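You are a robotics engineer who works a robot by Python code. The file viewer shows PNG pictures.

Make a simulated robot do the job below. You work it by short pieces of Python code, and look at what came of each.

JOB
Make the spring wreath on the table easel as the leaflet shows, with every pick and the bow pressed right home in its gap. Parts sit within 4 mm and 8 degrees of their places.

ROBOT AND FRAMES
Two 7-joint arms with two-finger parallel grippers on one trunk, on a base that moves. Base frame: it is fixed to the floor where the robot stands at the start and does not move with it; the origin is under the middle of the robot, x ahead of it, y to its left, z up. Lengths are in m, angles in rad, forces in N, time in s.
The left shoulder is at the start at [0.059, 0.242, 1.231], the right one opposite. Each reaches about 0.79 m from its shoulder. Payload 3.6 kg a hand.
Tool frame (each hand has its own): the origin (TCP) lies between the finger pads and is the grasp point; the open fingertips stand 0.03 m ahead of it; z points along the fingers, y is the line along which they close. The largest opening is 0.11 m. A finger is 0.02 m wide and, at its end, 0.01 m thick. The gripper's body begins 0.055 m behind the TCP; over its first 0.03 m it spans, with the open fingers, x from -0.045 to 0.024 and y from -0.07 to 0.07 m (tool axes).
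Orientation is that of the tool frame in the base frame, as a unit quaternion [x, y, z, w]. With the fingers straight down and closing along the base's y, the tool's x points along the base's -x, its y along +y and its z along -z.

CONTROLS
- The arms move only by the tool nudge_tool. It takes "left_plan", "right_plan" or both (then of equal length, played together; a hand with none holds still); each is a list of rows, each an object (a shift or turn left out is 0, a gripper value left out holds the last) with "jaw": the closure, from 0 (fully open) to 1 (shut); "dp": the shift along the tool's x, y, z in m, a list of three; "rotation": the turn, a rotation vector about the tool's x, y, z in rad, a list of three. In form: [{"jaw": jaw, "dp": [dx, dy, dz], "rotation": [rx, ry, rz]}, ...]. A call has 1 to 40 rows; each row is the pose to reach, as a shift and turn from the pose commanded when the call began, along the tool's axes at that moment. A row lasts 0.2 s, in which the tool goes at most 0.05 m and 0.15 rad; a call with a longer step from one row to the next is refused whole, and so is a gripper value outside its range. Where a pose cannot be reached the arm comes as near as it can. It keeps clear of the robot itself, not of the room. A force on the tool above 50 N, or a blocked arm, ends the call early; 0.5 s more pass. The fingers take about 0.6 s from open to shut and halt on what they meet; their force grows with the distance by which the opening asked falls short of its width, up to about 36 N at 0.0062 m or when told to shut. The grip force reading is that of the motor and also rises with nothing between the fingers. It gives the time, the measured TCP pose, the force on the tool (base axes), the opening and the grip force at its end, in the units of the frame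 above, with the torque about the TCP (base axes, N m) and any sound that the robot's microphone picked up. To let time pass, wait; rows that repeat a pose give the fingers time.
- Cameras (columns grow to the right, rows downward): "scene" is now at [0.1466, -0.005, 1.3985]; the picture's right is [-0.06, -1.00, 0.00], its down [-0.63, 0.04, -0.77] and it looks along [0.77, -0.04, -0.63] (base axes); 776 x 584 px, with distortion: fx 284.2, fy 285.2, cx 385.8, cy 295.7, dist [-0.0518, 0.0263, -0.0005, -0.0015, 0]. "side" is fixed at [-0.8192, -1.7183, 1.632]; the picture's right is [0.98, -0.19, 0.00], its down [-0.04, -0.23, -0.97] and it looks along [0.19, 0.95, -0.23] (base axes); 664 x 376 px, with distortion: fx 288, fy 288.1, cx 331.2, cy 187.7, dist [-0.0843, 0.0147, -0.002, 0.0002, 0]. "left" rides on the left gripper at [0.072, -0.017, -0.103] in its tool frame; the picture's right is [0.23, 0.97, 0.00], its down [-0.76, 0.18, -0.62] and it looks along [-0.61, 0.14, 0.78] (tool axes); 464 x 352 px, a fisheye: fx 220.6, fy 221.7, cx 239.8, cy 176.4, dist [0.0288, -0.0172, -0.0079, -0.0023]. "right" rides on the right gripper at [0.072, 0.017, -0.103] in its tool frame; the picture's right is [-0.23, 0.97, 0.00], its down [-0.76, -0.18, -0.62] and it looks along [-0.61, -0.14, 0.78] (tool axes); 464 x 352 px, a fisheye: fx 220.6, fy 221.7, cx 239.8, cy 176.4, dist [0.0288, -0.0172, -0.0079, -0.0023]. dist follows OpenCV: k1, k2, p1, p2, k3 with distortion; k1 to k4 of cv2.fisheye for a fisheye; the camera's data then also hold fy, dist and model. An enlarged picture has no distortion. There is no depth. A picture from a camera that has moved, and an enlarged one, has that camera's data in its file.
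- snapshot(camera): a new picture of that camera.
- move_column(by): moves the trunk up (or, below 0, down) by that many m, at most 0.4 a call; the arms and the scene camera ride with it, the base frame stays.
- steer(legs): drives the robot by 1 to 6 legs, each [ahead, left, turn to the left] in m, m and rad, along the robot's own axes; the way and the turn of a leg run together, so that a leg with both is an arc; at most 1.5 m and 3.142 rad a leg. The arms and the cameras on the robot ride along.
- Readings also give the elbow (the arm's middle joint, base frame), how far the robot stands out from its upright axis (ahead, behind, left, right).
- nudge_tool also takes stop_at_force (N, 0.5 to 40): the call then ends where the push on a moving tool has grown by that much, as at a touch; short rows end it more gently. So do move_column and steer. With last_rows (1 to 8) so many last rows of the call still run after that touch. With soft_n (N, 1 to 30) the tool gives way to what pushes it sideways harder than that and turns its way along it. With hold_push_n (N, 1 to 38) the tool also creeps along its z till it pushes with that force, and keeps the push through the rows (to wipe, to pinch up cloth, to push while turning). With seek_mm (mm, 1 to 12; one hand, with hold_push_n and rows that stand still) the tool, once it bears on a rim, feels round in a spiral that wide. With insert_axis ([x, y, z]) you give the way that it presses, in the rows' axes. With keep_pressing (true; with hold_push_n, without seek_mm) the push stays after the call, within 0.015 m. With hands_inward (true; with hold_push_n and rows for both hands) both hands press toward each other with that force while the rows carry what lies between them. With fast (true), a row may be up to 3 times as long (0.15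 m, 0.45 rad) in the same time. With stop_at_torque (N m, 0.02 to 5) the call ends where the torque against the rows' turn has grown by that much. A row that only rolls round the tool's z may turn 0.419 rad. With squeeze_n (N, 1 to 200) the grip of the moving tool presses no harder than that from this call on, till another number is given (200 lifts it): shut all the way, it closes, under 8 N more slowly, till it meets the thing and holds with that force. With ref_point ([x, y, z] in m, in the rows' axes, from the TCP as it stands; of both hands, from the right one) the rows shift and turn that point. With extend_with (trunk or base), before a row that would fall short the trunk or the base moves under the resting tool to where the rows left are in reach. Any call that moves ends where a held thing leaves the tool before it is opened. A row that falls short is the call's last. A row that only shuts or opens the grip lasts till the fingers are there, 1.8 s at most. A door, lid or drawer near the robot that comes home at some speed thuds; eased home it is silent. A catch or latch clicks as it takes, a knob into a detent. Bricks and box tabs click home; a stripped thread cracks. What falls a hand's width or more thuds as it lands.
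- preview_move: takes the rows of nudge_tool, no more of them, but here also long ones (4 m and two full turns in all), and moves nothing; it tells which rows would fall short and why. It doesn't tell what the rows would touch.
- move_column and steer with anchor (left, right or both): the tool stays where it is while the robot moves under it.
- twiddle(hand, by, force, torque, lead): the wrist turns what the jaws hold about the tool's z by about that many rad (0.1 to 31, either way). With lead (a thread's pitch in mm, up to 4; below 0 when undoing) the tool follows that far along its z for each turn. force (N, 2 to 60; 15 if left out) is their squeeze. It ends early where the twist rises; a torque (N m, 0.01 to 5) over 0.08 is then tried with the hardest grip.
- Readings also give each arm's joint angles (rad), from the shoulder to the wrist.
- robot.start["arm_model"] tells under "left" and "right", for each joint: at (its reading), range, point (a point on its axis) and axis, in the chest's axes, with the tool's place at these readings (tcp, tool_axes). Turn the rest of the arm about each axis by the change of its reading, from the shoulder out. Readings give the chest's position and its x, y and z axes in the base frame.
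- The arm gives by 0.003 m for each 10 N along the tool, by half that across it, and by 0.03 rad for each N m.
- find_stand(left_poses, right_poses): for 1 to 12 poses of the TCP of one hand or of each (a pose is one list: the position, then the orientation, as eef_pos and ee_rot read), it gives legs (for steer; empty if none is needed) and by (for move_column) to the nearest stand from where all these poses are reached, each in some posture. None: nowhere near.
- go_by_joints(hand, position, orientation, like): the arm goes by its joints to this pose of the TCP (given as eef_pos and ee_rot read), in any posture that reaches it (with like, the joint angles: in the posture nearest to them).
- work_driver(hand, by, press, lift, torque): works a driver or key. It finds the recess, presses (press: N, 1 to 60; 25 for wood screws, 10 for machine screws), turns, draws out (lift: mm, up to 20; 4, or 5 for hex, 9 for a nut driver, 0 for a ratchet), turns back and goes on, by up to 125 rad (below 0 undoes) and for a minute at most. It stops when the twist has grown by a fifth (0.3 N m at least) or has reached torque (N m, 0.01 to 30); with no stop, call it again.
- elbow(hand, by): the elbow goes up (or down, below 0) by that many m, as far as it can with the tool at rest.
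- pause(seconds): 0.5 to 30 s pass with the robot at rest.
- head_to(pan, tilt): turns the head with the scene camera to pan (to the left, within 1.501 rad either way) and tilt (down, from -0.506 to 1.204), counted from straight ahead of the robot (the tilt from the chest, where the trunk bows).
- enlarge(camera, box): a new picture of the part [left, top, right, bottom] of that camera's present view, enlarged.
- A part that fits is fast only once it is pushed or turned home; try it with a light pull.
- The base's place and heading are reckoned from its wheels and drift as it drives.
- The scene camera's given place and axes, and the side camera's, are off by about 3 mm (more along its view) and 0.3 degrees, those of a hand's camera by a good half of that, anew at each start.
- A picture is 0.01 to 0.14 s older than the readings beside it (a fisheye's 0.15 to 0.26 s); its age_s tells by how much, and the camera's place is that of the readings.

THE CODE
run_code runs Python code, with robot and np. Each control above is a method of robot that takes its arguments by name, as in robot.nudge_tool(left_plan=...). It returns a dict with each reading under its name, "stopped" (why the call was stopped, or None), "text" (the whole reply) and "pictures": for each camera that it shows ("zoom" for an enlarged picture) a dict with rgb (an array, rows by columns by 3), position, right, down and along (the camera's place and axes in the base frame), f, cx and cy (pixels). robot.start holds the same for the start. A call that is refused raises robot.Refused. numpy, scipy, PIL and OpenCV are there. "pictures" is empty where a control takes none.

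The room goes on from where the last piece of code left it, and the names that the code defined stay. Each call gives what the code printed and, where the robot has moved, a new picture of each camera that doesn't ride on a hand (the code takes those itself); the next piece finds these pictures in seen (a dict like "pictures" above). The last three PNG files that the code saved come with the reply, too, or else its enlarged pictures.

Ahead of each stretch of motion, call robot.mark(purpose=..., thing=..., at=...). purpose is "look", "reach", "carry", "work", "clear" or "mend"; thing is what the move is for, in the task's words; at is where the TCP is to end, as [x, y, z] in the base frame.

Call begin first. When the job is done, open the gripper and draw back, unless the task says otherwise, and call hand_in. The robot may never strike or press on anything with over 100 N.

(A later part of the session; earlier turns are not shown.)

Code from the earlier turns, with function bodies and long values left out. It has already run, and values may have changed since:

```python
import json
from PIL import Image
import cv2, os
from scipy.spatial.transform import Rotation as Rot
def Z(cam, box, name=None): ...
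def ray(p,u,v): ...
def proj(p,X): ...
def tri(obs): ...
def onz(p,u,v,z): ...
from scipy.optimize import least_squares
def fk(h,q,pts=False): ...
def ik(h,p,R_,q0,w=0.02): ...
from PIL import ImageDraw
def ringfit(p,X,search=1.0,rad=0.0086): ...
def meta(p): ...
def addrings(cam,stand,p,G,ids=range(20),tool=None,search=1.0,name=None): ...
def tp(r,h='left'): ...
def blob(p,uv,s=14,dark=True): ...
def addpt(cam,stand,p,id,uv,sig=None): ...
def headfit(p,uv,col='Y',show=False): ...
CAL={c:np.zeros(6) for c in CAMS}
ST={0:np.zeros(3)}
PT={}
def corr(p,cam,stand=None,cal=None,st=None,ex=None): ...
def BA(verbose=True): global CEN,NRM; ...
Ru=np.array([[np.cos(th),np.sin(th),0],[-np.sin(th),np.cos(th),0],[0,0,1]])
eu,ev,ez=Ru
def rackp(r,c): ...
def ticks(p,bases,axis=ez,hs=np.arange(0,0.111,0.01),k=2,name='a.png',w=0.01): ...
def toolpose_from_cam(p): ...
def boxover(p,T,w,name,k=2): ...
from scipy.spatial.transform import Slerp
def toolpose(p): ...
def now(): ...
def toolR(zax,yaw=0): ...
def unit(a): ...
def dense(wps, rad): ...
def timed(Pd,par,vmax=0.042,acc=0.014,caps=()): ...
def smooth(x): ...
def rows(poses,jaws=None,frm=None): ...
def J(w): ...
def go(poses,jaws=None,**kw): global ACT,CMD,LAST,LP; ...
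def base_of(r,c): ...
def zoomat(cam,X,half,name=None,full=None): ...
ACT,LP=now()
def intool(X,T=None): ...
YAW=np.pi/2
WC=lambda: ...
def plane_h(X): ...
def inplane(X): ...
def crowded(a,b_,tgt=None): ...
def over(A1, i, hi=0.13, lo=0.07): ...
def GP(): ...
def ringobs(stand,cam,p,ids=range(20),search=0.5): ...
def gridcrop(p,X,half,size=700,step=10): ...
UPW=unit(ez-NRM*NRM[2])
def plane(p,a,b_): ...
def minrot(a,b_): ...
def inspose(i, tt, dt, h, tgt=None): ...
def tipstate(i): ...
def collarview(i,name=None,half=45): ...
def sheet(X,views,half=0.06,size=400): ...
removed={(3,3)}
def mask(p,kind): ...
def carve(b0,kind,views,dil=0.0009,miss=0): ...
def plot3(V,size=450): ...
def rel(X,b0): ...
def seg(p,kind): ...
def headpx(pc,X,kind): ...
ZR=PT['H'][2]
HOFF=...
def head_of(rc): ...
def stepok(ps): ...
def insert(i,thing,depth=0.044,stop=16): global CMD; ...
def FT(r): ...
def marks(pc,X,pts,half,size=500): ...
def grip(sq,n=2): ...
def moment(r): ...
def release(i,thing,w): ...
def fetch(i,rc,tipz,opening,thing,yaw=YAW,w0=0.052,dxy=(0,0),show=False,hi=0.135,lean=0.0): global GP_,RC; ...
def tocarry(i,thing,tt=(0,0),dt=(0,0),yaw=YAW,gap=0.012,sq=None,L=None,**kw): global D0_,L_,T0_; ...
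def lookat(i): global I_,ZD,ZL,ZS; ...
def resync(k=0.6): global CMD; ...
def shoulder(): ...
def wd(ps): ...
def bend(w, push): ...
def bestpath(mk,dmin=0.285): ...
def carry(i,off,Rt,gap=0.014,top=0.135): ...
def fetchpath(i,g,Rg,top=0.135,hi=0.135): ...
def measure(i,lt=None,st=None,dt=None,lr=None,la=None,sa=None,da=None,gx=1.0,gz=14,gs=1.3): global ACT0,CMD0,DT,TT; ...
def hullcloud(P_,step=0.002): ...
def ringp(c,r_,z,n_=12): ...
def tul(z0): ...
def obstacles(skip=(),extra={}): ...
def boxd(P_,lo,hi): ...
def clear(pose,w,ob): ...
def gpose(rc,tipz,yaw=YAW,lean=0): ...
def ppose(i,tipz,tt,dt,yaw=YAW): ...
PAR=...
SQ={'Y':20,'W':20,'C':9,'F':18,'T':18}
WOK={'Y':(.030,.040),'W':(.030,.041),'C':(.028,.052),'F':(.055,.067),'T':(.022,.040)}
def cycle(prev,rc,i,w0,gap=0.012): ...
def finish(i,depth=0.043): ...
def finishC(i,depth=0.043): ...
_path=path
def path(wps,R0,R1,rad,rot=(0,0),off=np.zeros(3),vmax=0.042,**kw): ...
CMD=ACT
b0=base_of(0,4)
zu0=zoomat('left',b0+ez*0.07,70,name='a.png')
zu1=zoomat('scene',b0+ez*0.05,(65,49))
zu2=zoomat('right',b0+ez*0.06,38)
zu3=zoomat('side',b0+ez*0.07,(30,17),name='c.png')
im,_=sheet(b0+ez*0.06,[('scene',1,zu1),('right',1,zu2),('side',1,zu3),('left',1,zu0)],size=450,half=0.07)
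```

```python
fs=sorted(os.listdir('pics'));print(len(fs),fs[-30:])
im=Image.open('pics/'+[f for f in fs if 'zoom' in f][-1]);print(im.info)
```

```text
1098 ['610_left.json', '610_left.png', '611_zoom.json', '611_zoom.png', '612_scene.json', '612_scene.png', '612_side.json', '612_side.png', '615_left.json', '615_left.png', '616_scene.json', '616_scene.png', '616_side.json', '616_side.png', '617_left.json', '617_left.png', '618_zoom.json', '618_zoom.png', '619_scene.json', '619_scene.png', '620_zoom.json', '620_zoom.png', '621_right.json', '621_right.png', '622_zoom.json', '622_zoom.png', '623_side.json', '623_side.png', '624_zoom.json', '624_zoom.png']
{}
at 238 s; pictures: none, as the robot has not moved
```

```python
def load(f):
    d=json.load(open('pics/'+f+'.json'));d={k:(np.array(v) if isinstance(v,list) else v) for k,v in d.items()};d['rgb']=np.array(Image.open('pics/'+f+'.png').convert('RGB'));return d
print(json.load(open('pics/611_zoom.json')))
b0=base_of(0,4);cand=[]
for f in fs:
    if f.endswith('zoom.json'):
        d=json.load(open('pics/'+f));d={k:(np.array(v) if isinstance(v,list) else v) for k,v in d.items()}
        dep=(b0+ez*0.07-d['position'])@d['along']
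        if dep<=0: continue
        w,h=Image.open('pics/'+f[:-4]+'png').size;uv=proj(d,np.array([b0+ez*0.03,b0+ez*0.115]))
        if (uv>5).all() and (uv[:,0]<w-5).all() and (uv[:,1]<h-5).all(): cand.append(f[:-5]);print(f,np.round(Ru@d['position'],2),round(d['f']/dep/1000,2))
```

```text
{'position': [0.5855, -0.1973, 1.0433], 'right': [-0.1879, -0.9822, -0.0115], 'down': [-0.7723, 0.1404, 0.6197], 'along': [-0.6069, 0.1254, -0.7848], 'f': 489.8, 'cx': 228.4, 'cy': 300.1, 'age_s': 0.251}
004_zoom.json [0.14 0.05 1.4 ] 1.75
007_zoom.json [-0.06 -1.9   1.63] 0.53
008_zoom.json [-0.06 -1.9   1.63] 1.1
009_zoom.json [0.14 0.05 1.4 ] 3.96
011_zoom.json [0.3  0.24 1.37] 1.07
013_zoom.json [ 0.27 -0.04  1.41] 0.98
017_zoom.json [-0.06 -1.9   1.63] 0.22
035_zoom.json [0.35 0.08 1.39] 3.25
038_zoom.json [ 0.46 -0.12  1.41] 0.96
040_zoom.json [-0.06 -1.9   1.63] 1.84
130_zoom.json [ 0.46 -0.12  1.41] 1.85
132_zoom.json [-0.06 -1.9   1.63] 1.56
148_zoom.json [-0.06 -1.9   1.63] 1.54
162_zoom.json [-0.06 -1.9   1.63] 1.53
174_zoom.json [-0.06 -1.9   1.63] 1.53
318_zoom.json [-0.06 -1.9   1.63] 1.54
484_zoom.json [ 0.46 -0.12  1.41] 1.95
486_zoom.json [-0.06 -1.9   1.63] 1.56
491_zoom.json [0.35 0.08 1.4 ] 3.91
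493_zoom.json [ 0.46 -0.12  1.41] 1.86
495_zoom.json [-0.06 -1.9   1.63] 1.57
608_zoom.json [0.61 0.05 1.04] 3.45
611_zoom.json [0.62 0.06 1.04] 3.42
618_zoom.json [0.61 0.06 1.1 ] 3.4
620_zoom.json [0.35 0.08 1.41] 3.84
622_zoom.json [ 0.46 -0.12  1.41] 1.86
624_zoom.json [-0.06 -1.9   1.63] 1.57
at 238 s; pictures: none, as the robot has not moved
```

```python
TV=[corr(load('009_zoom'),'scene',0),corr(load('491_zoom'),'scene',1),corr(load('493_zoom'),'right',1),corr(load('040_zoom'),'side'),corr(load('608_zoom'),'left',1),corr(load('011_zoom'),'left',0)]
from scipy.ndimage import map_coordinates
def tmask(p):
    R_,G_,B_=[p['rgb'][...,i].astype(float) for i in range(3)]
    return ((R_>G_*1.16)&(R_<150)&(G_<B_*1.62+4)&(R_<G_*1.75)).astype(np.uint8)
SD=[]
for p in TV:
    m=cv2.morphologyEx(tmask(p),cv2.MORPH_CLOSE,np.ones((2,2)));k=p['f']/((b0+ez*0.07-p['position'])@p['along'])/1000
    SD.append((cv2.distanceTransform(1-m,cv2.DIST_L2,3)-cv2.distanceTransform(m,cv2.DIST_L2,3))/k)
T_=np.linspace(0,1,60)
def strand(x,t=T_):
    H,du,dv,p,r0,r1,N,ph,q=x;a=ph+2*np.pi*N*(t+q*t*(1-t));r=(r0+(r1-r0)*t)*np.minimum(1,0.4+t*6)
    return np.stack([du*t**p+r*np.cos(a),dv*t**p+r*np.sin(a),31+H*t],1)
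def sres(x,tip):
    S_=strand(x);X=b0+S_*1e-3@Ru;e=[]
    for p,sd_ in zip(TV,SD):
        uv=proj(p,X);e.append(np.clip(map_coordinates(sd_,[uv[:,1],uv[:,0]],order=1,mode='nearest')+1.0,0,None))
    return np.r_[np.concatenate(e),(S_[-1]-tip)*1.5,(x[3]-1.3)*2,x[8]*3]
rng=np.random.default_rng(0);STR=[]
for tip in([16,17,102],[-10.5,-11,114.7],[-12,2,89]):
    tip=np.array(tip);best=None
    for it in range(70):
        N=rng.uniform(1.3,3.0)*rng.choice([-1,1]);r1=rng.uniform(6,12);ph=rng.uniform(0,6.28);a=ph+2*np.pi*N
        x0=[tip[2]-31,tip[0]-r1*np.cos(a),tip[1]-r1*np.sin(a),1.2,rng.uniform(4,8),r1,N,ph,0]
        s=least_squares(sres,x0,args=(tip,),loss='soft_l1',max_nfev=25,x_scale=[2,2,2,.2,1,1,.05,.2,.1])
        if best is None or s.cost<best.cost: best=s
    print(np.round(best.x,2),round(best.cost,1));STR.append(best.x)
ims=[]
for p in TV:
    h=int(p['f']*0.055/((b0+ez*0.07-p['position'])@p['along']));im,(u0,v0,k)=gridcrop(p,b0+ez*0.07,h,size=500,step=10000);dr=ImageDraw.Draw(im)
    for x,c_ in zip(STR,('red','cyan','yellow')): dr.line([tuple(a) for a in (proj(p,b0+strand(x)*1e-3@Ru)-[u0,v0]+.5)*k],fill=c_,width=2)
    ims.append(np.array(im))
Image.fromarray(np.vstack([np.hstack(ims[:3]),np.hstack(ims[3:])])).save('a.png')
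```

```text
code89:14: RuntimeWarning: divide by zero encountered in power
  return np.stack([du*t**p+r*np.cos(a),dv*t**p+r*np.sin(a),31+H*t],1)
code89:16: RuntimeWarning: invalid value encountered in matmul
  S_=strand(x);X=b0+S_*1e-3@Ru;e=[]
[71.47 14.33 11.53  1.03  6.89  8.06  2.04  0.57  0.09] 43.6
[82.57  2.86 -8.9   1.47  6.63  7.9   1.3   1.32 -0.62] 62.7
[ 58.6  -10.14  13.6    1.8   -0.35  10.38   1.99   4.79  -0.09] 64.3
at 238 s; pictures: a.png
```

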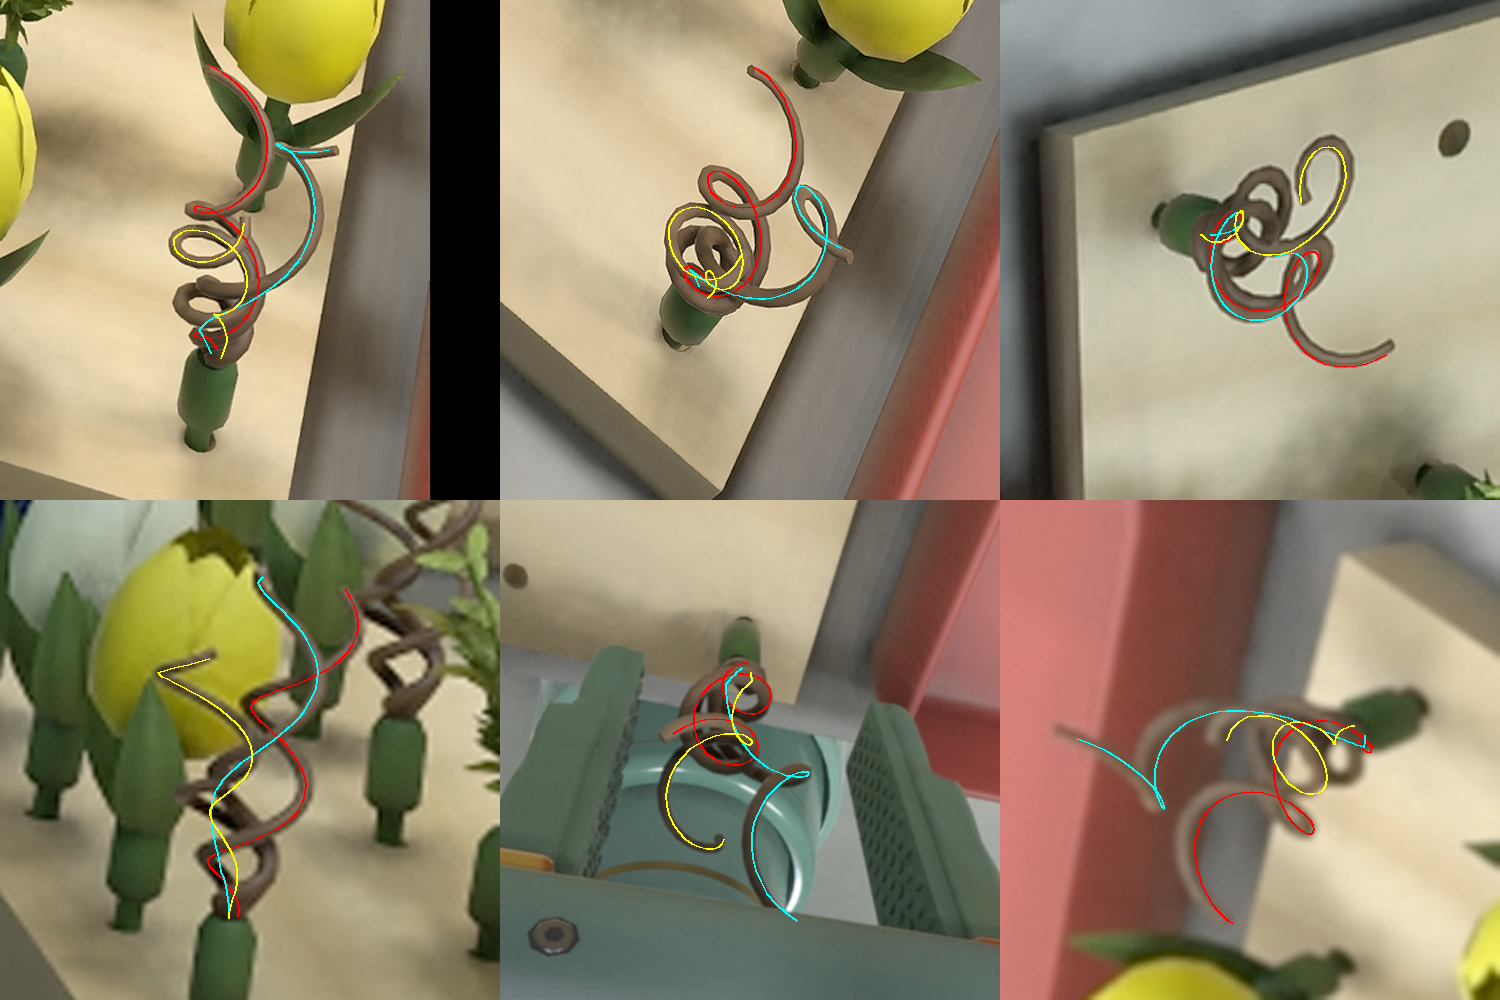

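```python
def sres2(xx):
    off=xx[27:].reshape(-1,2);e=[]
    for j,tip in enumerate(([16,17,102],[-10.5,-11,114.7],[-12,2,89])):
        x=xx[9*j:9*j+9];S_=strand(x,np.linspace(0.01,1,60));X=b0+S_*1e-3@Ru
        for p,sd_,o in zip(TV,SD,off):
            k=p['f']/((b0+ez*0.07-p['position'])@p['along'])/1000;uv=proj(p,X)+o*k;e.append(np.clip(map_coordinates(sd_,[uv[:,1],uv[:,0]],order=1,mode='nearest')+1.2,0,None))
        e.append(np.r_[(S_[-1]-tip)*0.7,(x[3]-1.0)*6,x[8]*12,(x[4]-6.5)*1.5,(x[5]-8)*1.0])
    return np.r_[np.concatenate(e),off.ravel()*1.0]
best=None
for it in range(40):
    xx=list(STR[0])
    for tip in([-10.5,-11,114.7],[-12,2,89]):
        N=rng.uniform(1.8,2.5);aend=rng.uniform(0,6.28) if it>12 else (rng.normal(3.5,.4) if tip[2]>100 else rng.normal(4.8,.4));ph=aend-2*np.pi*N
        xx+=[tip[2]-31,tip[0]-8*np.cos(aend),tip[1]-8*np.sin(aend),1,6.5,8,N,ph,0]
    s=least_squares(sres2,np.r_[xx,np.zeros(12)],loss='soft_l1',max_nfev=15,x_scale=np.r_[[2,2,2,.2,1,1,.05,.2,.1]*3,np.ones(12)])
    if best is None or s.cost<best.cost: best=s
print(np.round(best.x[:27].reshape(3,9),2),np.round(best.x[27:],1),best.cost);STR=list(best.x[:27].reshape(3,9));OFF=best.x[27:].reshape(-1,2)
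ims=[]
for p,o in list(zip(TV,OFF))[:5]+[(corr(load('611_zoom'),'left',1),OFF[4])]:
    kk=p['f']/((b0+ez*0.07-p['position'])@p['along']);h=int(kk*0.045);im,(u0,v0,k)=gridcrop(p,b0+ez*0.075,h,size=560,step=10000);dr=ImageDraw.Draw(im)
    for x,c_ in zip(STR,('red','cyan','yellow')): dr.line([tuple(a) for a in (proj(p,b0+strand(x)*1e-3@Ru)+o*kk/1000-[u0,v0]+.5)*k],fill=c_,width=1)
    ims.append(np.array(im))
Image.fromarray(np.vstack([np.hstack(ims[:3]),np.hstack(ims[3:])])).save('a.png')
```

```text
[[ 69.47  12.58  10.4    1.24   7.08   8.33   1.95   1.09  -0.  ]
 [ 80.52   1.05 -10.23   0.96   5.21   7.98   1.69  -7.81   0.09]
 [ 54.66 -10.91   8.67   1.03   6.54   8.7    2.14  -9.27  -0.02]] [-0.5 -1.7  0.5 -1.6  2.8  1.7  2.2 -1.2 -1.8 -0.4 -0.5  2.6] 133.3070399670009
at 238 s; pictures: a.png
```

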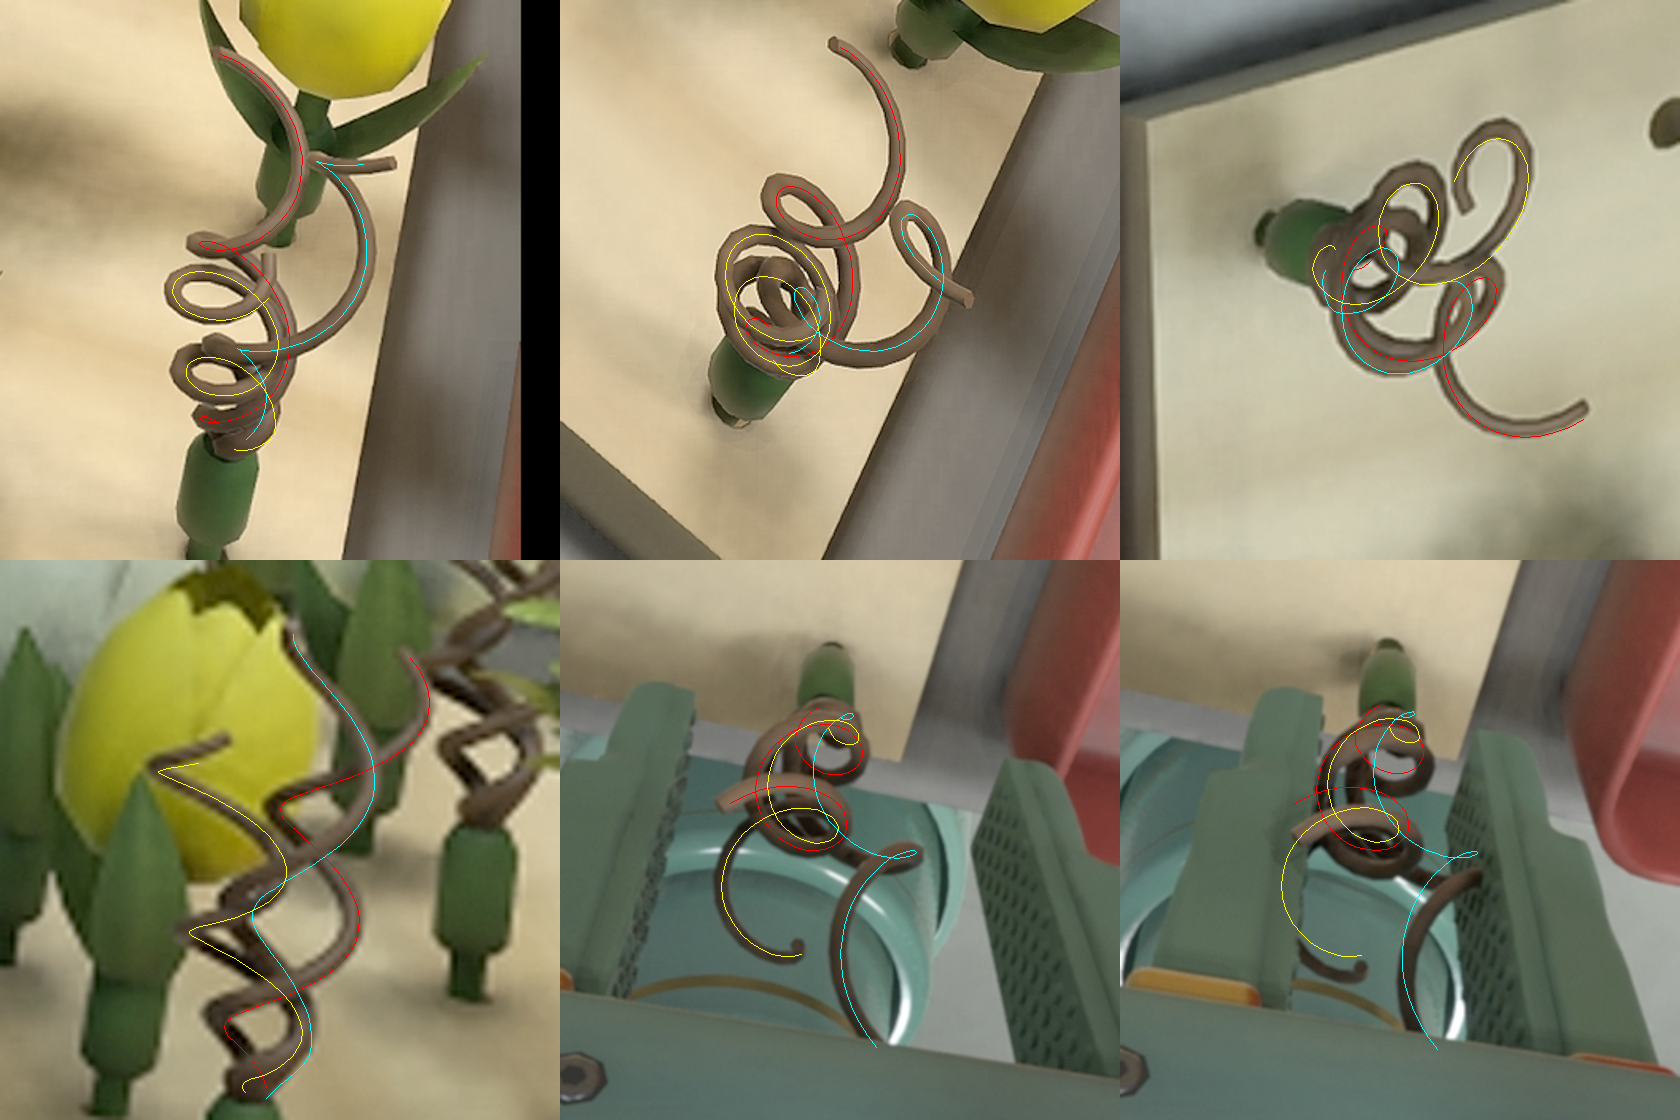

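```python
TW=np.vstack([strand(x,np.linspace(0,1,200)) for x in STR])*1e-3
Mw=np.array([UPW,np.cross(NRM,UPW),NRM])
def slant(p_axis,M,azd,al,e=0.007):
    # p_axis: grip point on the stem's axis; M rows: forward, left, up; azd: where the hand stands, degrees from the front toward the left
    a=M[2];d=-M[0]*np.cos(np.radians(azd))+M[1]*np.sin(np.radians(azd));al=np.radians(al)
    z=-(a*np.cos(al)+d*np.sin(al));x=a*np.sin(al)-d*np.cos(al);R_=np.stack([x,np.cross(z,x),z],1)
    return p_axis-z*(0.03-e),R_
for al in(45,50,55):
    row=[]
    for azd in(-60,-45,0,45,60,70,80,90,105):
        p_,R_=slant(np.array([0,0,0.023]),np.eye(3),azd,al);Q=(TW-p_)@R_;m=(np.abs(Q[:,0])<0.0115)&(Q[:,2]<0.031)
        row.append((azd,round(Q[m,1].min()*1000-1.8,1),round(Q[m,1].max()*1000+1.8,1)))
    print(al,[(a,float(b_),float(c_)) for a,b_,c_ in row])
def ikw(pose,q0):
    Cp_=np.array(LAST['chest position']);CR_=np.array(LAST['chest axes']).T
    q,e1,e2=ik('left',CR_.T@(pose[0]-Cp_),CR_.T@pose[1],np.array(q0));o=fk('left',q,True)[2]
    return q,round(e1*1000,1),round(e2,3),Ru@(Cp_+CR_@o[3])
def handclear(pose,w,ob):
    res={}
    for k,P_ in ob.items():
        Q=(P_-pose[0])@pose[1]
        if np.linalg.norm(Q.mean(0))>0.35: continue
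        A=Q.copy();A[:,1]=np.abs(A[:,1]);Cy=np.c_[np.hypot(Q[:,0],Q[:,1]),np.zeros(len(Q)),Q[:,2]]
        res[k]=round(1000*min(boxd(A,(-.0105,w/2,0.008),(.0105,w/2+.0108,.031)),boxd(A,(-.011,w/2,-0.055),(.011,w/2+.018,.008)),boxd(Q,(-.026,-.072,-.085),(.026,.072,-.055)),boxd(Q,(-.036,-.076,-.12),(.036,.076,-.08)),boxd(Q,(-.055,-.026,-.125),(0,.026,-.058)),boxd(Q,(.05,-.042,-.145),(.11,.008,-.085)),boxd(Cy,(-1,-1,-.25),(.055,1,-.115))),1)
    return dict(sorted([(k,float(v)) for k,v in res.items() if v<30],key=lambda t:t[1]))
q0=[1.7,0.8,-1.9,2.0,1.85,-1.5,0.0]
for azd in(45,60,70,80,90):
    P_=slant(base_of(0,4)+ez*0.023,Ru,azd,50);print('T04',azd,ikw(P_,q0),handclear(P_,0.035,obstacles([(0,4)])),Ru@(P_[0]-P_[1][:,2]*0.19))
for azd in(-30,-45,-60,-75):
    P_=slant(PT[7]+NRM*0.017,Mw,azd,50);print('gap7',azd,ikw(P_,[1.7,1.2,-1.7,2.0,1.85,-1.5,0.5]),handclear(P_,0.03,obstacles([(0,4)])),Ru@(P_[0]-P_[1][:,2]*0.19))
```

```text
45 [(-60, -5.1, 7.9), (-45, -8.9, 7.5), (0, -7.8, 7.7), (45, -5.3, 7.3), (60, -4.5, 6.8), (70, -4.3, 6.8), (80, -4.3, 7.3), (90, -4.4, 7.7), (105, -5.8, 8.2)]
50 [(-60, -4.4, 7.5), (-45, -6.5, 7.2), (0, -7.8, 7.7), (45, -5.3, 7.3), (60, -4.5, 6.8), (70, -4.0, 6.5), (80, -3.5, 7.0), (90, -3.8, 7.4), (105, -5.2, 8.1)]
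55 [(-60, -4.1, 7.1), (-45, -5.7, 6.9), (0, -7.8, 7.7), (45, -5.3, 7.3), (60, -4.5, 6.8), (70, -4.0, 6.4), (80, -3.5, 6.5), (90, -3.5, 7.1), (105, -4.6, 7.9)]
T04 45 (array([ 1.5227,  0.2341, -2.5156,  2.3089,  0.2146, -1.5171, -0.669 ]), np.float64(0.0), np.float64(0.0), array([0.5889, 0.3244, 1.1777])) {(0, 2): 2.2} [0.4252 0.1536 1.0113]
T04 60 (array([ 1.5688,  0.3812, -2.5156,  2.2773, -0.0688, -1.0793, -0.9793]), np.float64(0.0), np.float64(0.0), array([0.5808, 0.369 , 1.1928])) {(0, 2): -17.9} [0.459  0.1795 1.0113]
T04 70 (array([ 1.6084,  0.4391, -2.5156,  2.231 , -0.2294, -0.7923, -1.1191]), np.float64(0.0), np.float64(0.0), array([0.5765, 0.386 , 1.2048])) {(0, 2): -16.2, (1, 2): 24.9} [0.4848 0.1915 1.0113]
T04 80 (array([ 1.5745,  0.5443, -2.4175,  2.1676, -0.2631, -0.4649, -1.4331]), np.float64(0.0), np.float64(0.001), array([0.5628, 0.414 , 1.1981])) {(0, 2): -18.5, (1, 2): 3.5} [0.5122 0.1989 1.0113]
T04 90 (array([ 1.5651,  0.5788, -2.3544,  2.0901, -0.1398, -0.1827, -1.8108]), np.float64(0.0), np.float64(0.001), array([0.5581, 0.4224, 1.1972])) {(0, 2): -23.4, (1, 2): -5.7, (0, 1): 29.2} [0.5406 0.2014 1.0113]
gap7 -30 (array([ 1.6405,  1.2577, -2.3126,  2.2339,  0.2335, -1.6717, -0.3003]), np.float64(0.0), np.float64(0.0), array([0.4066, 0.5608, 1.2231])) {9: -5.2, 8: 17.9} [0.5239 0.3573 1.0542]
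gap7 -45 (array([ 1.6396,  1.1277, -2.2484,  2.2147,  0.6269, -1.9647, -0.0144]), np.float64(0.0), np.float64(0.0), array([0.4442, 0.5423, 1.2233])) {9: 14.6, 8: 24.4} [0.5475 0.3235 1.0648]
gap7 -60 (array([ 1.6203,  1.0307, -2.1368,  2.1534,  1.0026, -2.1757,  0.2445]), np.float64(0.0), np.float64(0.0), array([0.4709, 0.5249, 1.2216])) {8: 29.8} [0.5783 0.2975 1.0785]
gap7 -75 (array([ 1.6626,  0.9405, -2.0972,  2.057 ,  1.3449, -2.2852,  0.4806]), np.float64(0.0), np.float64(0.0), array([0.4943, 0.5069, 1.2301])) {} [0.6142 0.2811 1.0945]
at 238 s; pictures: none, as the robot has not moved
```

```python
import inspect
print(HOFF,WOK,ST,CAL)
s=robot.snapshot(camera='scene')['pictures']['scene'];Image.fromarray(s['rgb']).resize((1164,876),Image.BICUBIC).save('a.png')
l=robot.snapshot(camera='left')['pictures']['left'];Image.fromarray(l['rgb']).resize((928,704),Image.BICUBIC).save('b.png')
sd_=robot.enlarge(camera='side',box=[280,110,480,224])['pictures']['zoom'];Image.fromarray(sd_['rgb']).save('c.png')
```

```text
{'Y': (0.0043, -0.0011, 0.07), 'W': (0.0047, -0.0007, 0.073), 'C': (0.001, -0.001, 0.0555), 'F': (0.0015, -0.0035, 0.086), 'T': (0.001, 0.002, 0.09)} {'Y': (0.03, 0.04), 'W': (0.03, 0.041), 'C': (0.028, 0.052), 'F': (0.055, 0.067), 'T': (0.022, 0.04)} {0: array([ 0.0016,  0.0025, -0.0097])} {'scene': array([ 0.002 , -0.0001,  0.0035, -0.0044,  0.0014, -0.0042]), 'left': array([-0.001 , -0.0007,  0.001 ,  0.005 , -0.0014, -0.0002]), 'right': array([-0.0001,  0.0002, -0.0021, -0.0011,  0.0001, -0.003 ]), 'side': array([-0.0092, -0.0024,  0.0027, -0.0028,  0.0052,  0.0043])}
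at 238 s; pictures: a.png, b.png, c.png
```

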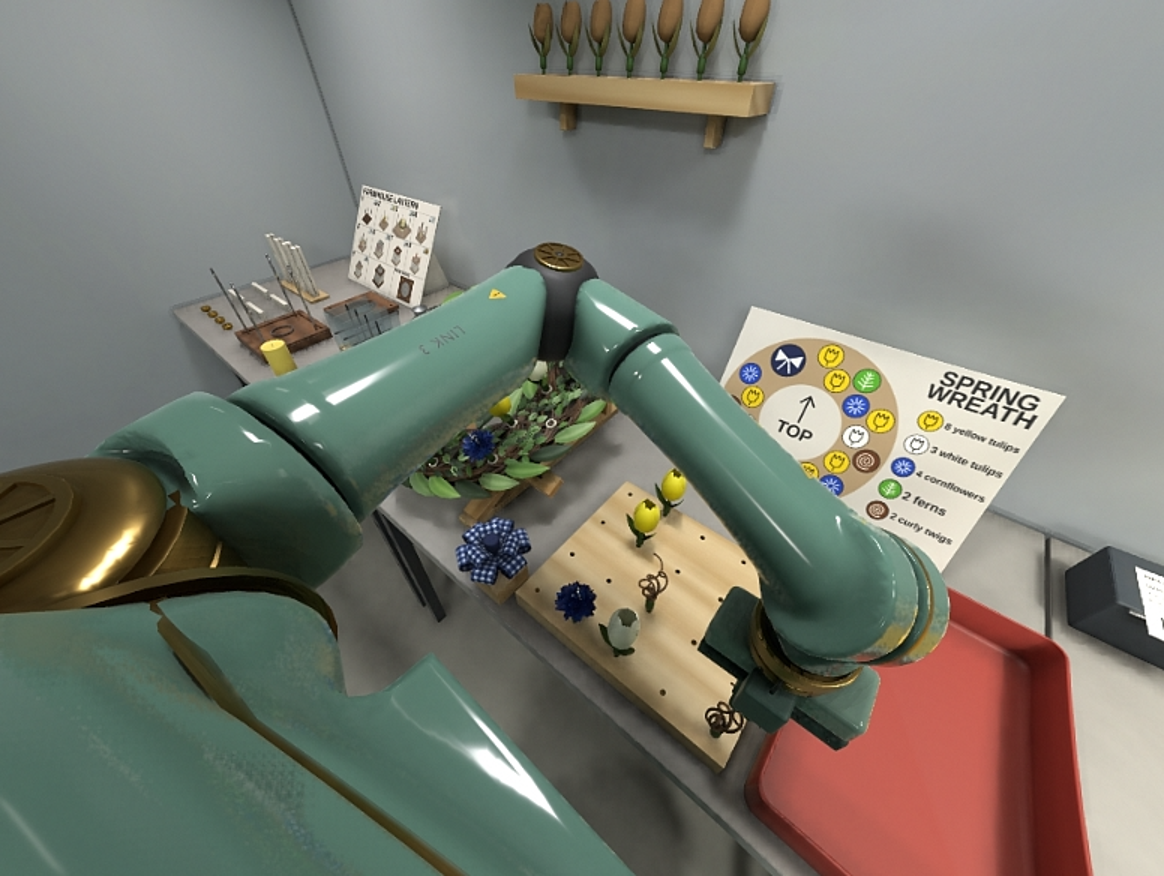

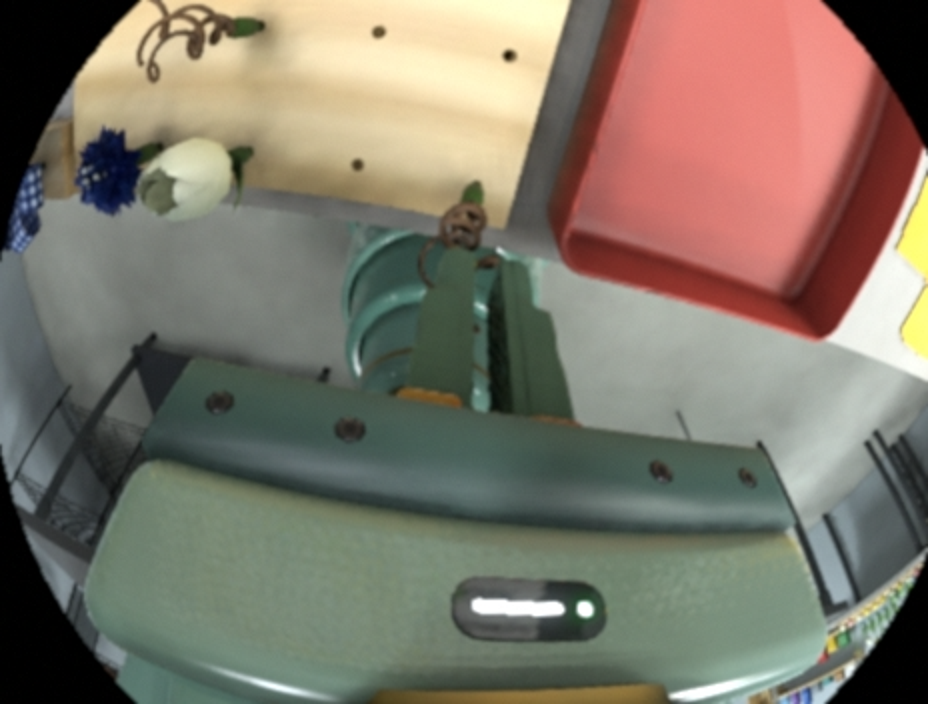

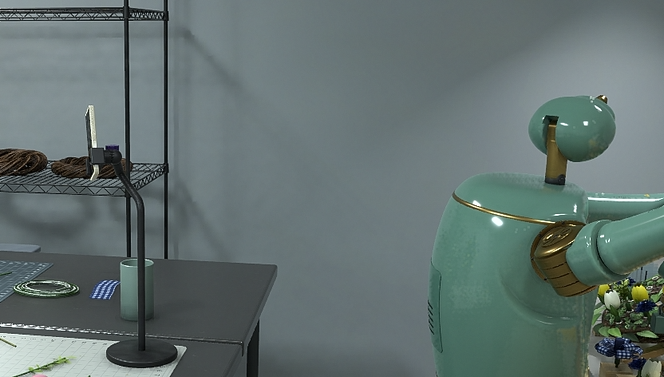

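```python
def fetch_rack(rc,tipz,opening,thing,yaw=YAW,lean=0.0,top=0.14):
    global RC,GP_
    h=head_of(rc);a=unit(ez+eu*lean);g=h+a*(ZR+tipz+0.03-h[2]);Rg=toolR(-a,yaw)
    off=np.array([0,0,0.03]);t0=CMD[0]+CMD[1]@off;t1=g+Rg@off;A1=t1-Rg[:,2]*(ZR+top-t1[2]);A0=np.r_[t0[:2],ZR+top+0.012]
    ps=path([t0,A0,A1,t1],CMD[1],Rg,[(0.025,0.05),(0.06,0.04)],rot=(0.025,0.065),off=off,caps=[(0,0.015,0.014),(-0.04,0,0.018)],vmax=0.035)
    print(np.round(np.array([Ru@(p_+R_[:,2]*0.03)-[0,0,ZR] for p_,R_ in ps]),3),wd(ps),stepok(ps))
    ob=obstacles()
    print([clear(p_,opening,ob) for p_ in ps])
    pv=robot.preview_move(left_plan=rows(ps))['text'];print(pv)
    return ps,g
ps,g=fetch_rack((0,2),0.056,0.052,'white tulip',lean=0.05)
```

```text
[[0.543 0.04  0.12 ]
 [0.543 0.041 0.134]
 [0.543 0.05  0.143]
 [0.544 0.062 0.147]
 [0.544 0.076 0.148]
 [0.545 0.089 0.148]
 [0.545 0.102 0.146]
 [0.546 0.116 0.145]
 [0.547 0.129 0.143]
 [0.547 0.142 0.14 ]
 [0.547 0.154 0.134]
 [0.547 0.165 0.126]
 [0.547 0.171 0.114]
 [0.547 0.173 0.101]
 [0.546 0.174 0.088]
 [0.545 0.174 0.074]
 [0.545 0.174 0.061]
 [0.544 0.174 0.056]] (np.float64(0.295), np.float64(0.348)) (np.float64(0.0135), 0.231)
[{(0, 4): 13.4}, {}, {}, {}, {}, {}, {}, {}, {}, {}, {}, {}, {}, {(0, 2): 13.5}, {(0, 2): 9.2, (1, 2): 10.9}, {(0, 2): 7.1, (1, 2): 7.8}, {(1, 2): 5.7, (0, 2): 7.1}, {(1, 2): 5.7, (0, 2): 7.1}]
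every row is in reach
at 238 s; pictures: scene, side
```

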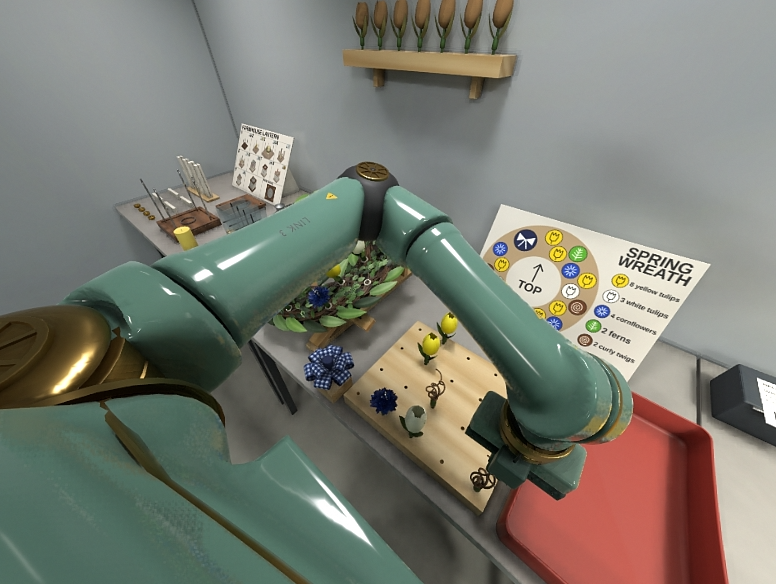

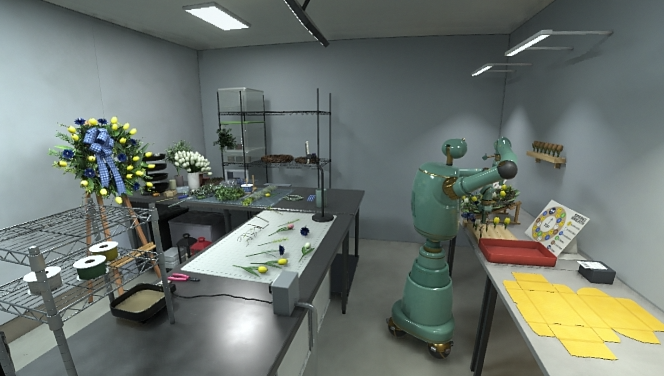

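```python
def retime(Pd,Rd,off,vmax=0.04,wmax=0.125,acc=0.014,caps=()):
    # Pd: dense way of the tool point 'off', Rd: its orientations; rows with limits on speed and turn
    T=Pd-np.einsum('nij,j->ni',Rd,off);dth=(Rot.from_matrix(Rd[:-1]).inv()*Rot.from_matrix(Rd[1:])).magnitude()
    dl=np.linalg.norm(np.diff(Pd,axis=0),axis=1);sl_=np.r_[0,np.cumsum(dl)]
    ds=np.maximum(np.maximum(dl,np.linalg.norm(np.diff(T,axis=0),axis=1)),dth*vmax/wmax)+1e-9;s=np.r_[0,np.cumsum(ds)];v=np.full(len(s),vmax)
    for s0,s1,vv in caps:
        a=s0 if s0>=0 else sl_[-1]+s0;b=s1 if s1>0 else sl_[-1]+s1;m=(sl_>=a)&(sl_<=b);v[m]=np.minimum(v[m],vv)
    v[0]=v[-1]=0.001
    for i in range(1,len(s)): v[i]=min(v[i],np.sqrt(v[i-1]**2+2*acc*ds[i-1]))
    for i in range(len(s)-2,-1,-1): v[i]=min(v[i],np.sqrt(v[i+1]**2+2*acc*0.7*ds[i]))
    t=np.r_[0,np.cumsum(ds/((v[1:]+v[:-1])/2))];N=int(np.ceil(t[-1]));tt=np.clip(np.linspace(0,t[-1],N+1)[1:],0,t[-1])
    RR=Slerp(t,Rot.from_matrix(Rd))(tt).as_matrix();PP=np.stack([np.interp(tt,t,Pd[:,k]) for k in range(3)],1)
    return [(p_-R_@off,R_) for p_,R_ in zip(PP,RR)]
def flow(wps,Rs,rad,rot=(0,0),off=np.zeros(3),keys=None,**kw):
    Pd,par=dense(wps,rad);s=np.r_[0,np.cumsum(np.linalg.norm(np.diff(Pd,axis=0),axis=1))];L=s[-1]
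    f=np.array([smooth((si-rot[0])/max(1e-6,L-rot[0]-rot[1])) for si in s])
    Rd=Slerp(np.linspace(0,1,len(Rs)) if keys is None else keys,Rot.from_matrix(np.array(Rs)))(np.clip(f,0,1)).as_matrix()
    return retime(Pd,Rd,off,**kw)
rc=(0,2);tz,wo,wr,yaw,ln,tt,dt=PAR['W']
h=head_of(rc);a=unit(ez+eu*ln);g=h+a*(ZR+tz+0.03-h[2]);Rg=toolR(-a,yaw)
off=np.array([0,0,0.03]);t0=CMD[0]+CMD[1]@off;t1=g+Rg@off;A1=t1-Rg[:,2]*(ZR+0.14-t1[2]);A0=np.r_[t0[:2],ZR+0.152]
ps=flow([t0,A0,A1,t1],[CMD[1],Rg],[(0.025,0.05),(0.06,0.04)],rot=(0.022,0.06),off=off,caps=[(0,0.015,0.014),(-0.04,0,0.018)])
ob=obstacles();print(len(ps),stepok(ps),wd(ps),[clear(p_,wo,ob) for p_ in ps])
pv=robot.preview_move(left_plan=rows(ps))['text'];print(pv)
if pv.startswith('every') and stepok(ps)[1]<0.145:
    robot.mark(purpose='reach',thing='white tulip',at=[float(x) for x in g]);RC=rc;GP_=g
    r=go(ps,[J(wo)]*len(ps));print('elbow',Ru@np.array(r['left_elbow']))
    if r['stopped'] is None and np.linalg.norm(LAST['left_ft_force'])<3.5:
        zoomat('left',head_of(RC)-ez*0.02,80,full=LP,name='a.png')
        resync(0.4);r=grip(SQ['W'],2);zoomat('left',head_of(RC)-ez*0.02,80,full=LP,name='b.png');print(r['left_torque'])
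```

```text
20 (np.float64(0.021), 0.12) (np.float64(0.295), np.float64(0.348)) [{(0, 4): 13.4}, {}, {}, {}, {}, {}, {}, {}, {}, {}, {}, {}, {}, {}, {}, {}, {(0, 2): 10.4, (1, 2): 12.1}, {(0, 2): 7.1, (1, 2): 8.2}, {(1, 2): 5.7, (0, 2): 7.1}, {(1, 2): 5.7, (0, 2): 7.1}]
every row is in reach
t 242.3 rows 20 stopped None err [-1.9 -2.1 -1.5] [ 5.2 -2.5 -1.5] F [-0.2, -0.6, 0.7] w 0.0524 0.0 q [1.766, 0.611, -2.143, 2.258, 1.714, -1.325, 0.476] ["left joints allow a turn about the tool's z of: [3.491, -2.443]"]
elbow [0.5577 0.4267 1.2596]
t 243.7 rows 2 stopped None err [-0.7 -0.6  0.5] [ 0.7  3.4 -1.8] F [0.0, -0.4, 1.1] w 0.0352 18.0 q [1.766, 0.616, -2.142, 2.258, 1.719, -1.321, 0.464] ["left joints allow a turn about the tool's z of: [3.491, -2.443]"]
[0.06, 0.1, -0.01]
at 244 s; pictures: scene, side, a.png, b.png
```

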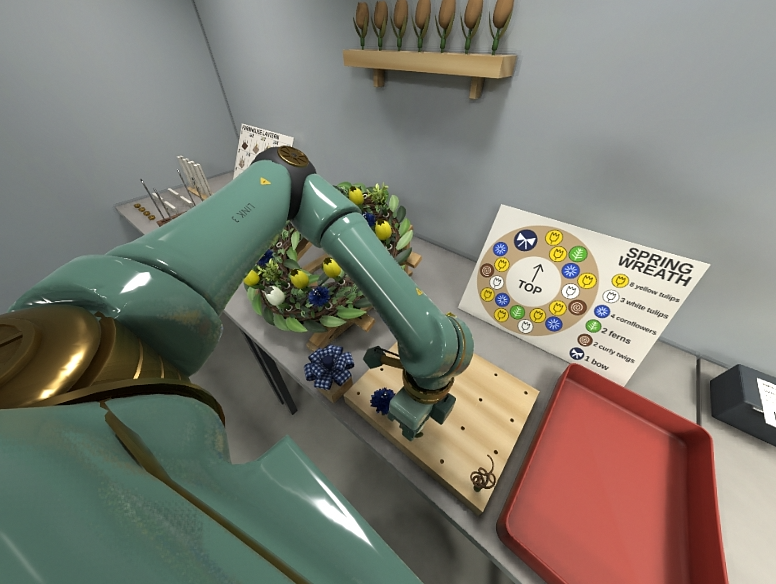

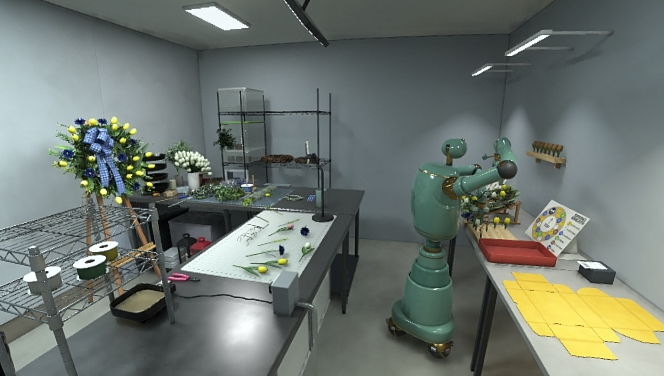

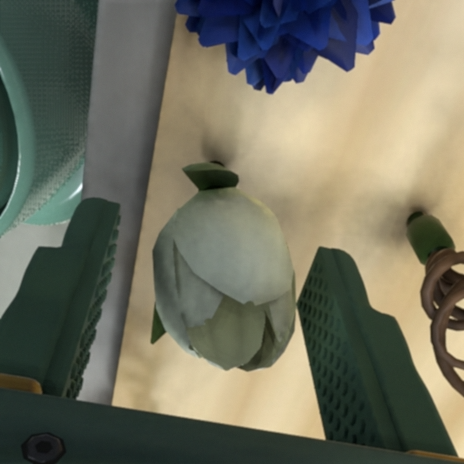

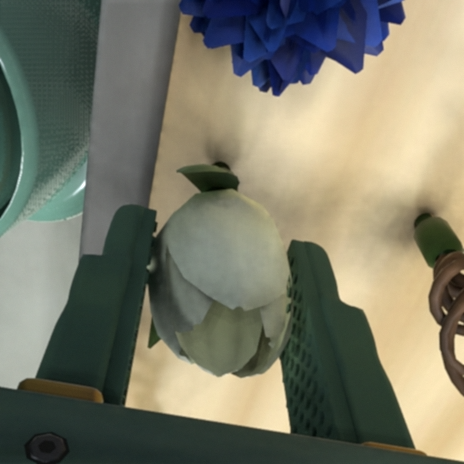

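```python
if tocarry(16,'white tulip',tt=tt,dt=dt,yaw=yaw,gap=0.012): lookat(16);resync(0.6)
```

```text
bend 0.02 wrist (np.float64(0.285), np.float64(0.563)) step (np.float64(0.0387), 0.036)
t 249.2 rows 27 stopped None err [-1.2  1.8  1. ] [ 1.7 -1.8 -0.9] F [-0.2, 0.7, 0.2] w 0.0332 17.2 q [2.224, 1.492, -2.161, 0.944, 2.265, -1.513, -1.712] ["left joints allow a turn about the tool's z of: [1.222, -4.712]"]
elbow [0.3411 0.58   1.2541]
expected tip [[233.4094 250.4894]] [[435.8039 335.6587]] [[342.0132 219.2481]] ring [[236.6089 238.0462]] [[455.1767 353.3814]] [[347.5888 231.8659]]
at 249 s; pictures: scene, side, a.png
```

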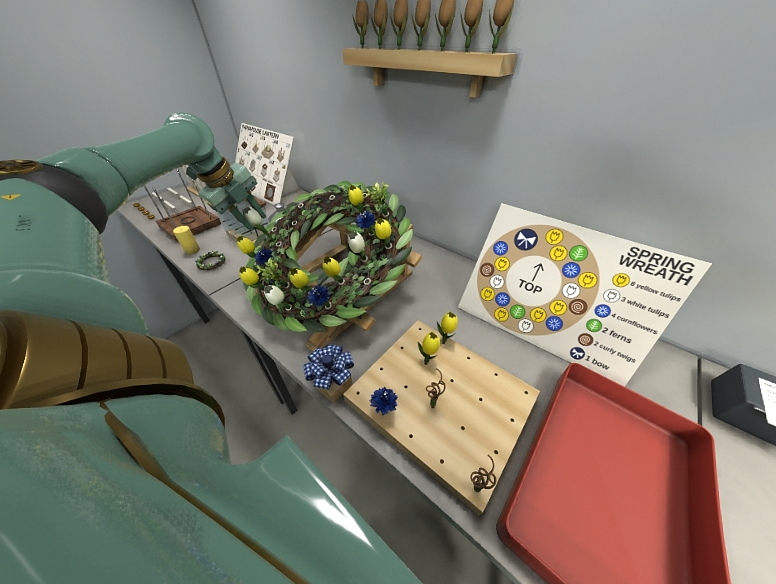

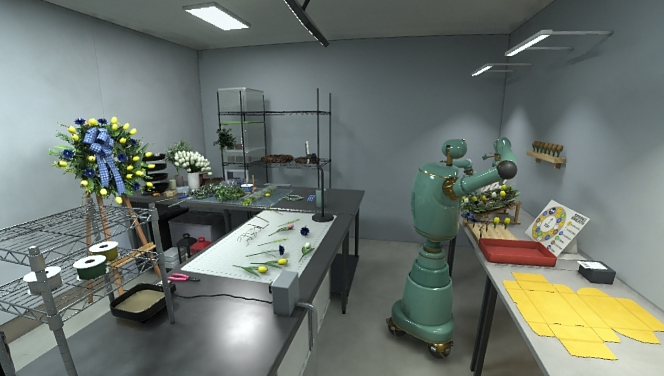

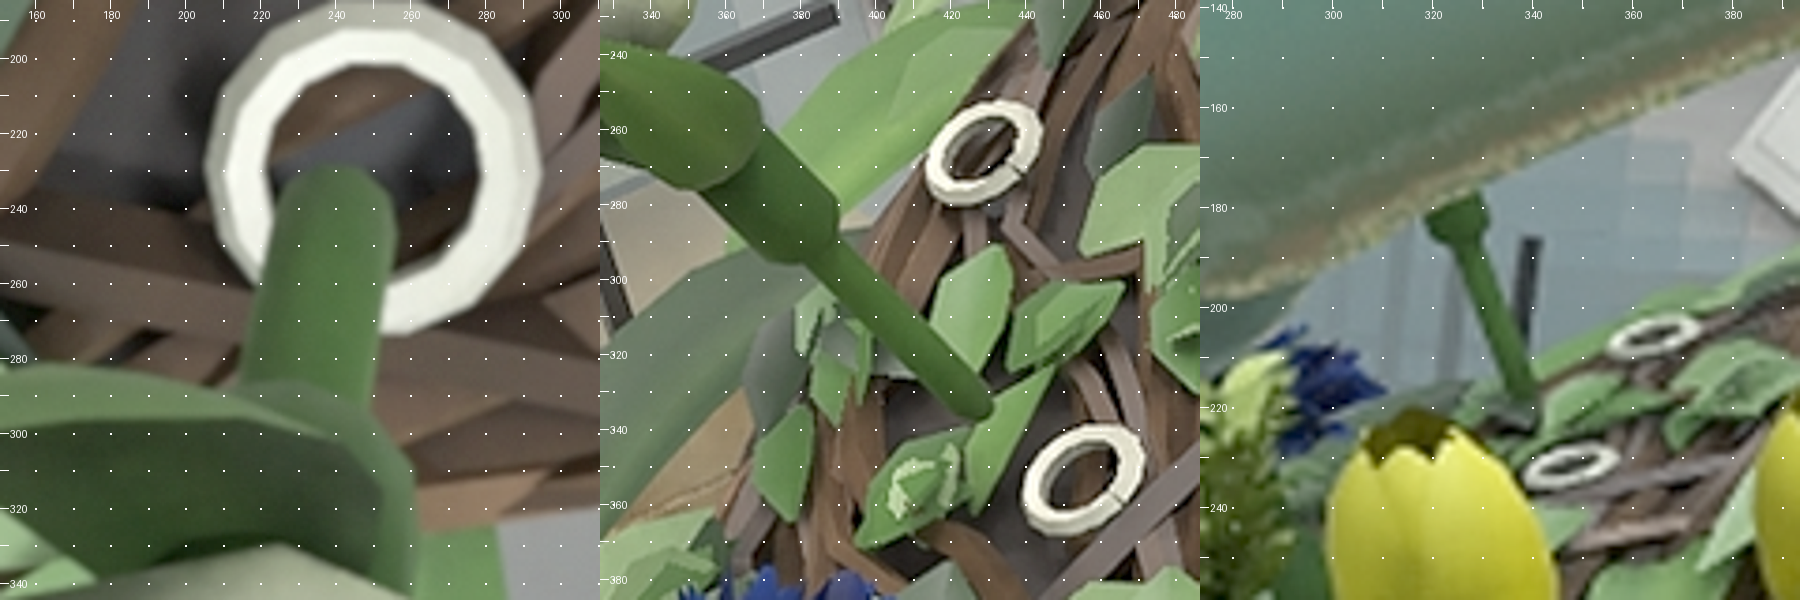

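```python
measure(16,lt=(240,237.5),st=(429.3,335),dt=(338.8,218.8),lr=(250,230),la=[(232,286),(236.1,264.5)],sa=[(385.1,292.5),(406.4,312.8),(365,273.3)],da=[(327,186.6)])
```

```text
ring shift px [13.3911 -8.0462]
tip [  2.7   2.8 113.3] lean [0.009 0.086] L 114.9 res [-0.7  0.6  0.3 -0.4 -0.2  1.6  1.3  0.6  0.   1.1  0.4  1.6  0.6 -0.9 -0.8]
tip to ring [  3.1  -2.1 -15.1]
at 249 s; pictures: none, as the robot has not moved
```

```python
print(finish(16))
```

```text
t 252.1 rows 12 stopped None err [-5.9 -1.3  8.5] [ 7.4 -2.8  2.5] F [-8.3, 2.9, 19.7] w 0.0332 17.3 q [1.983, 1.365, -2.19, 0.81, 2.417, -1.326, -1.852] ["left joints allow a turn about the tool's z of: [1.047, -4.887]", 'heard: snap']
state [-1.3 -1.5 33.4] push 21.6
(array([ -0.8,  -1.8, -21.5]), array([-0.05,  0.03, -0.  ]))
t 252.8 rows 2 stopped None err [-1.4 -1.8 -0.6] [ 6.6 -0.4  1.5] F [0.2, 0.3, 0.3] w 0.0473 0.1 q [2.007, 1.388, -2.185, 0.85, 2.381, -1.33, -1.826] ["left joints allow a turn about the tool's z of: [1.222, -4.887]"]
True
at 253 s; pictures: scene, side, col.png
```

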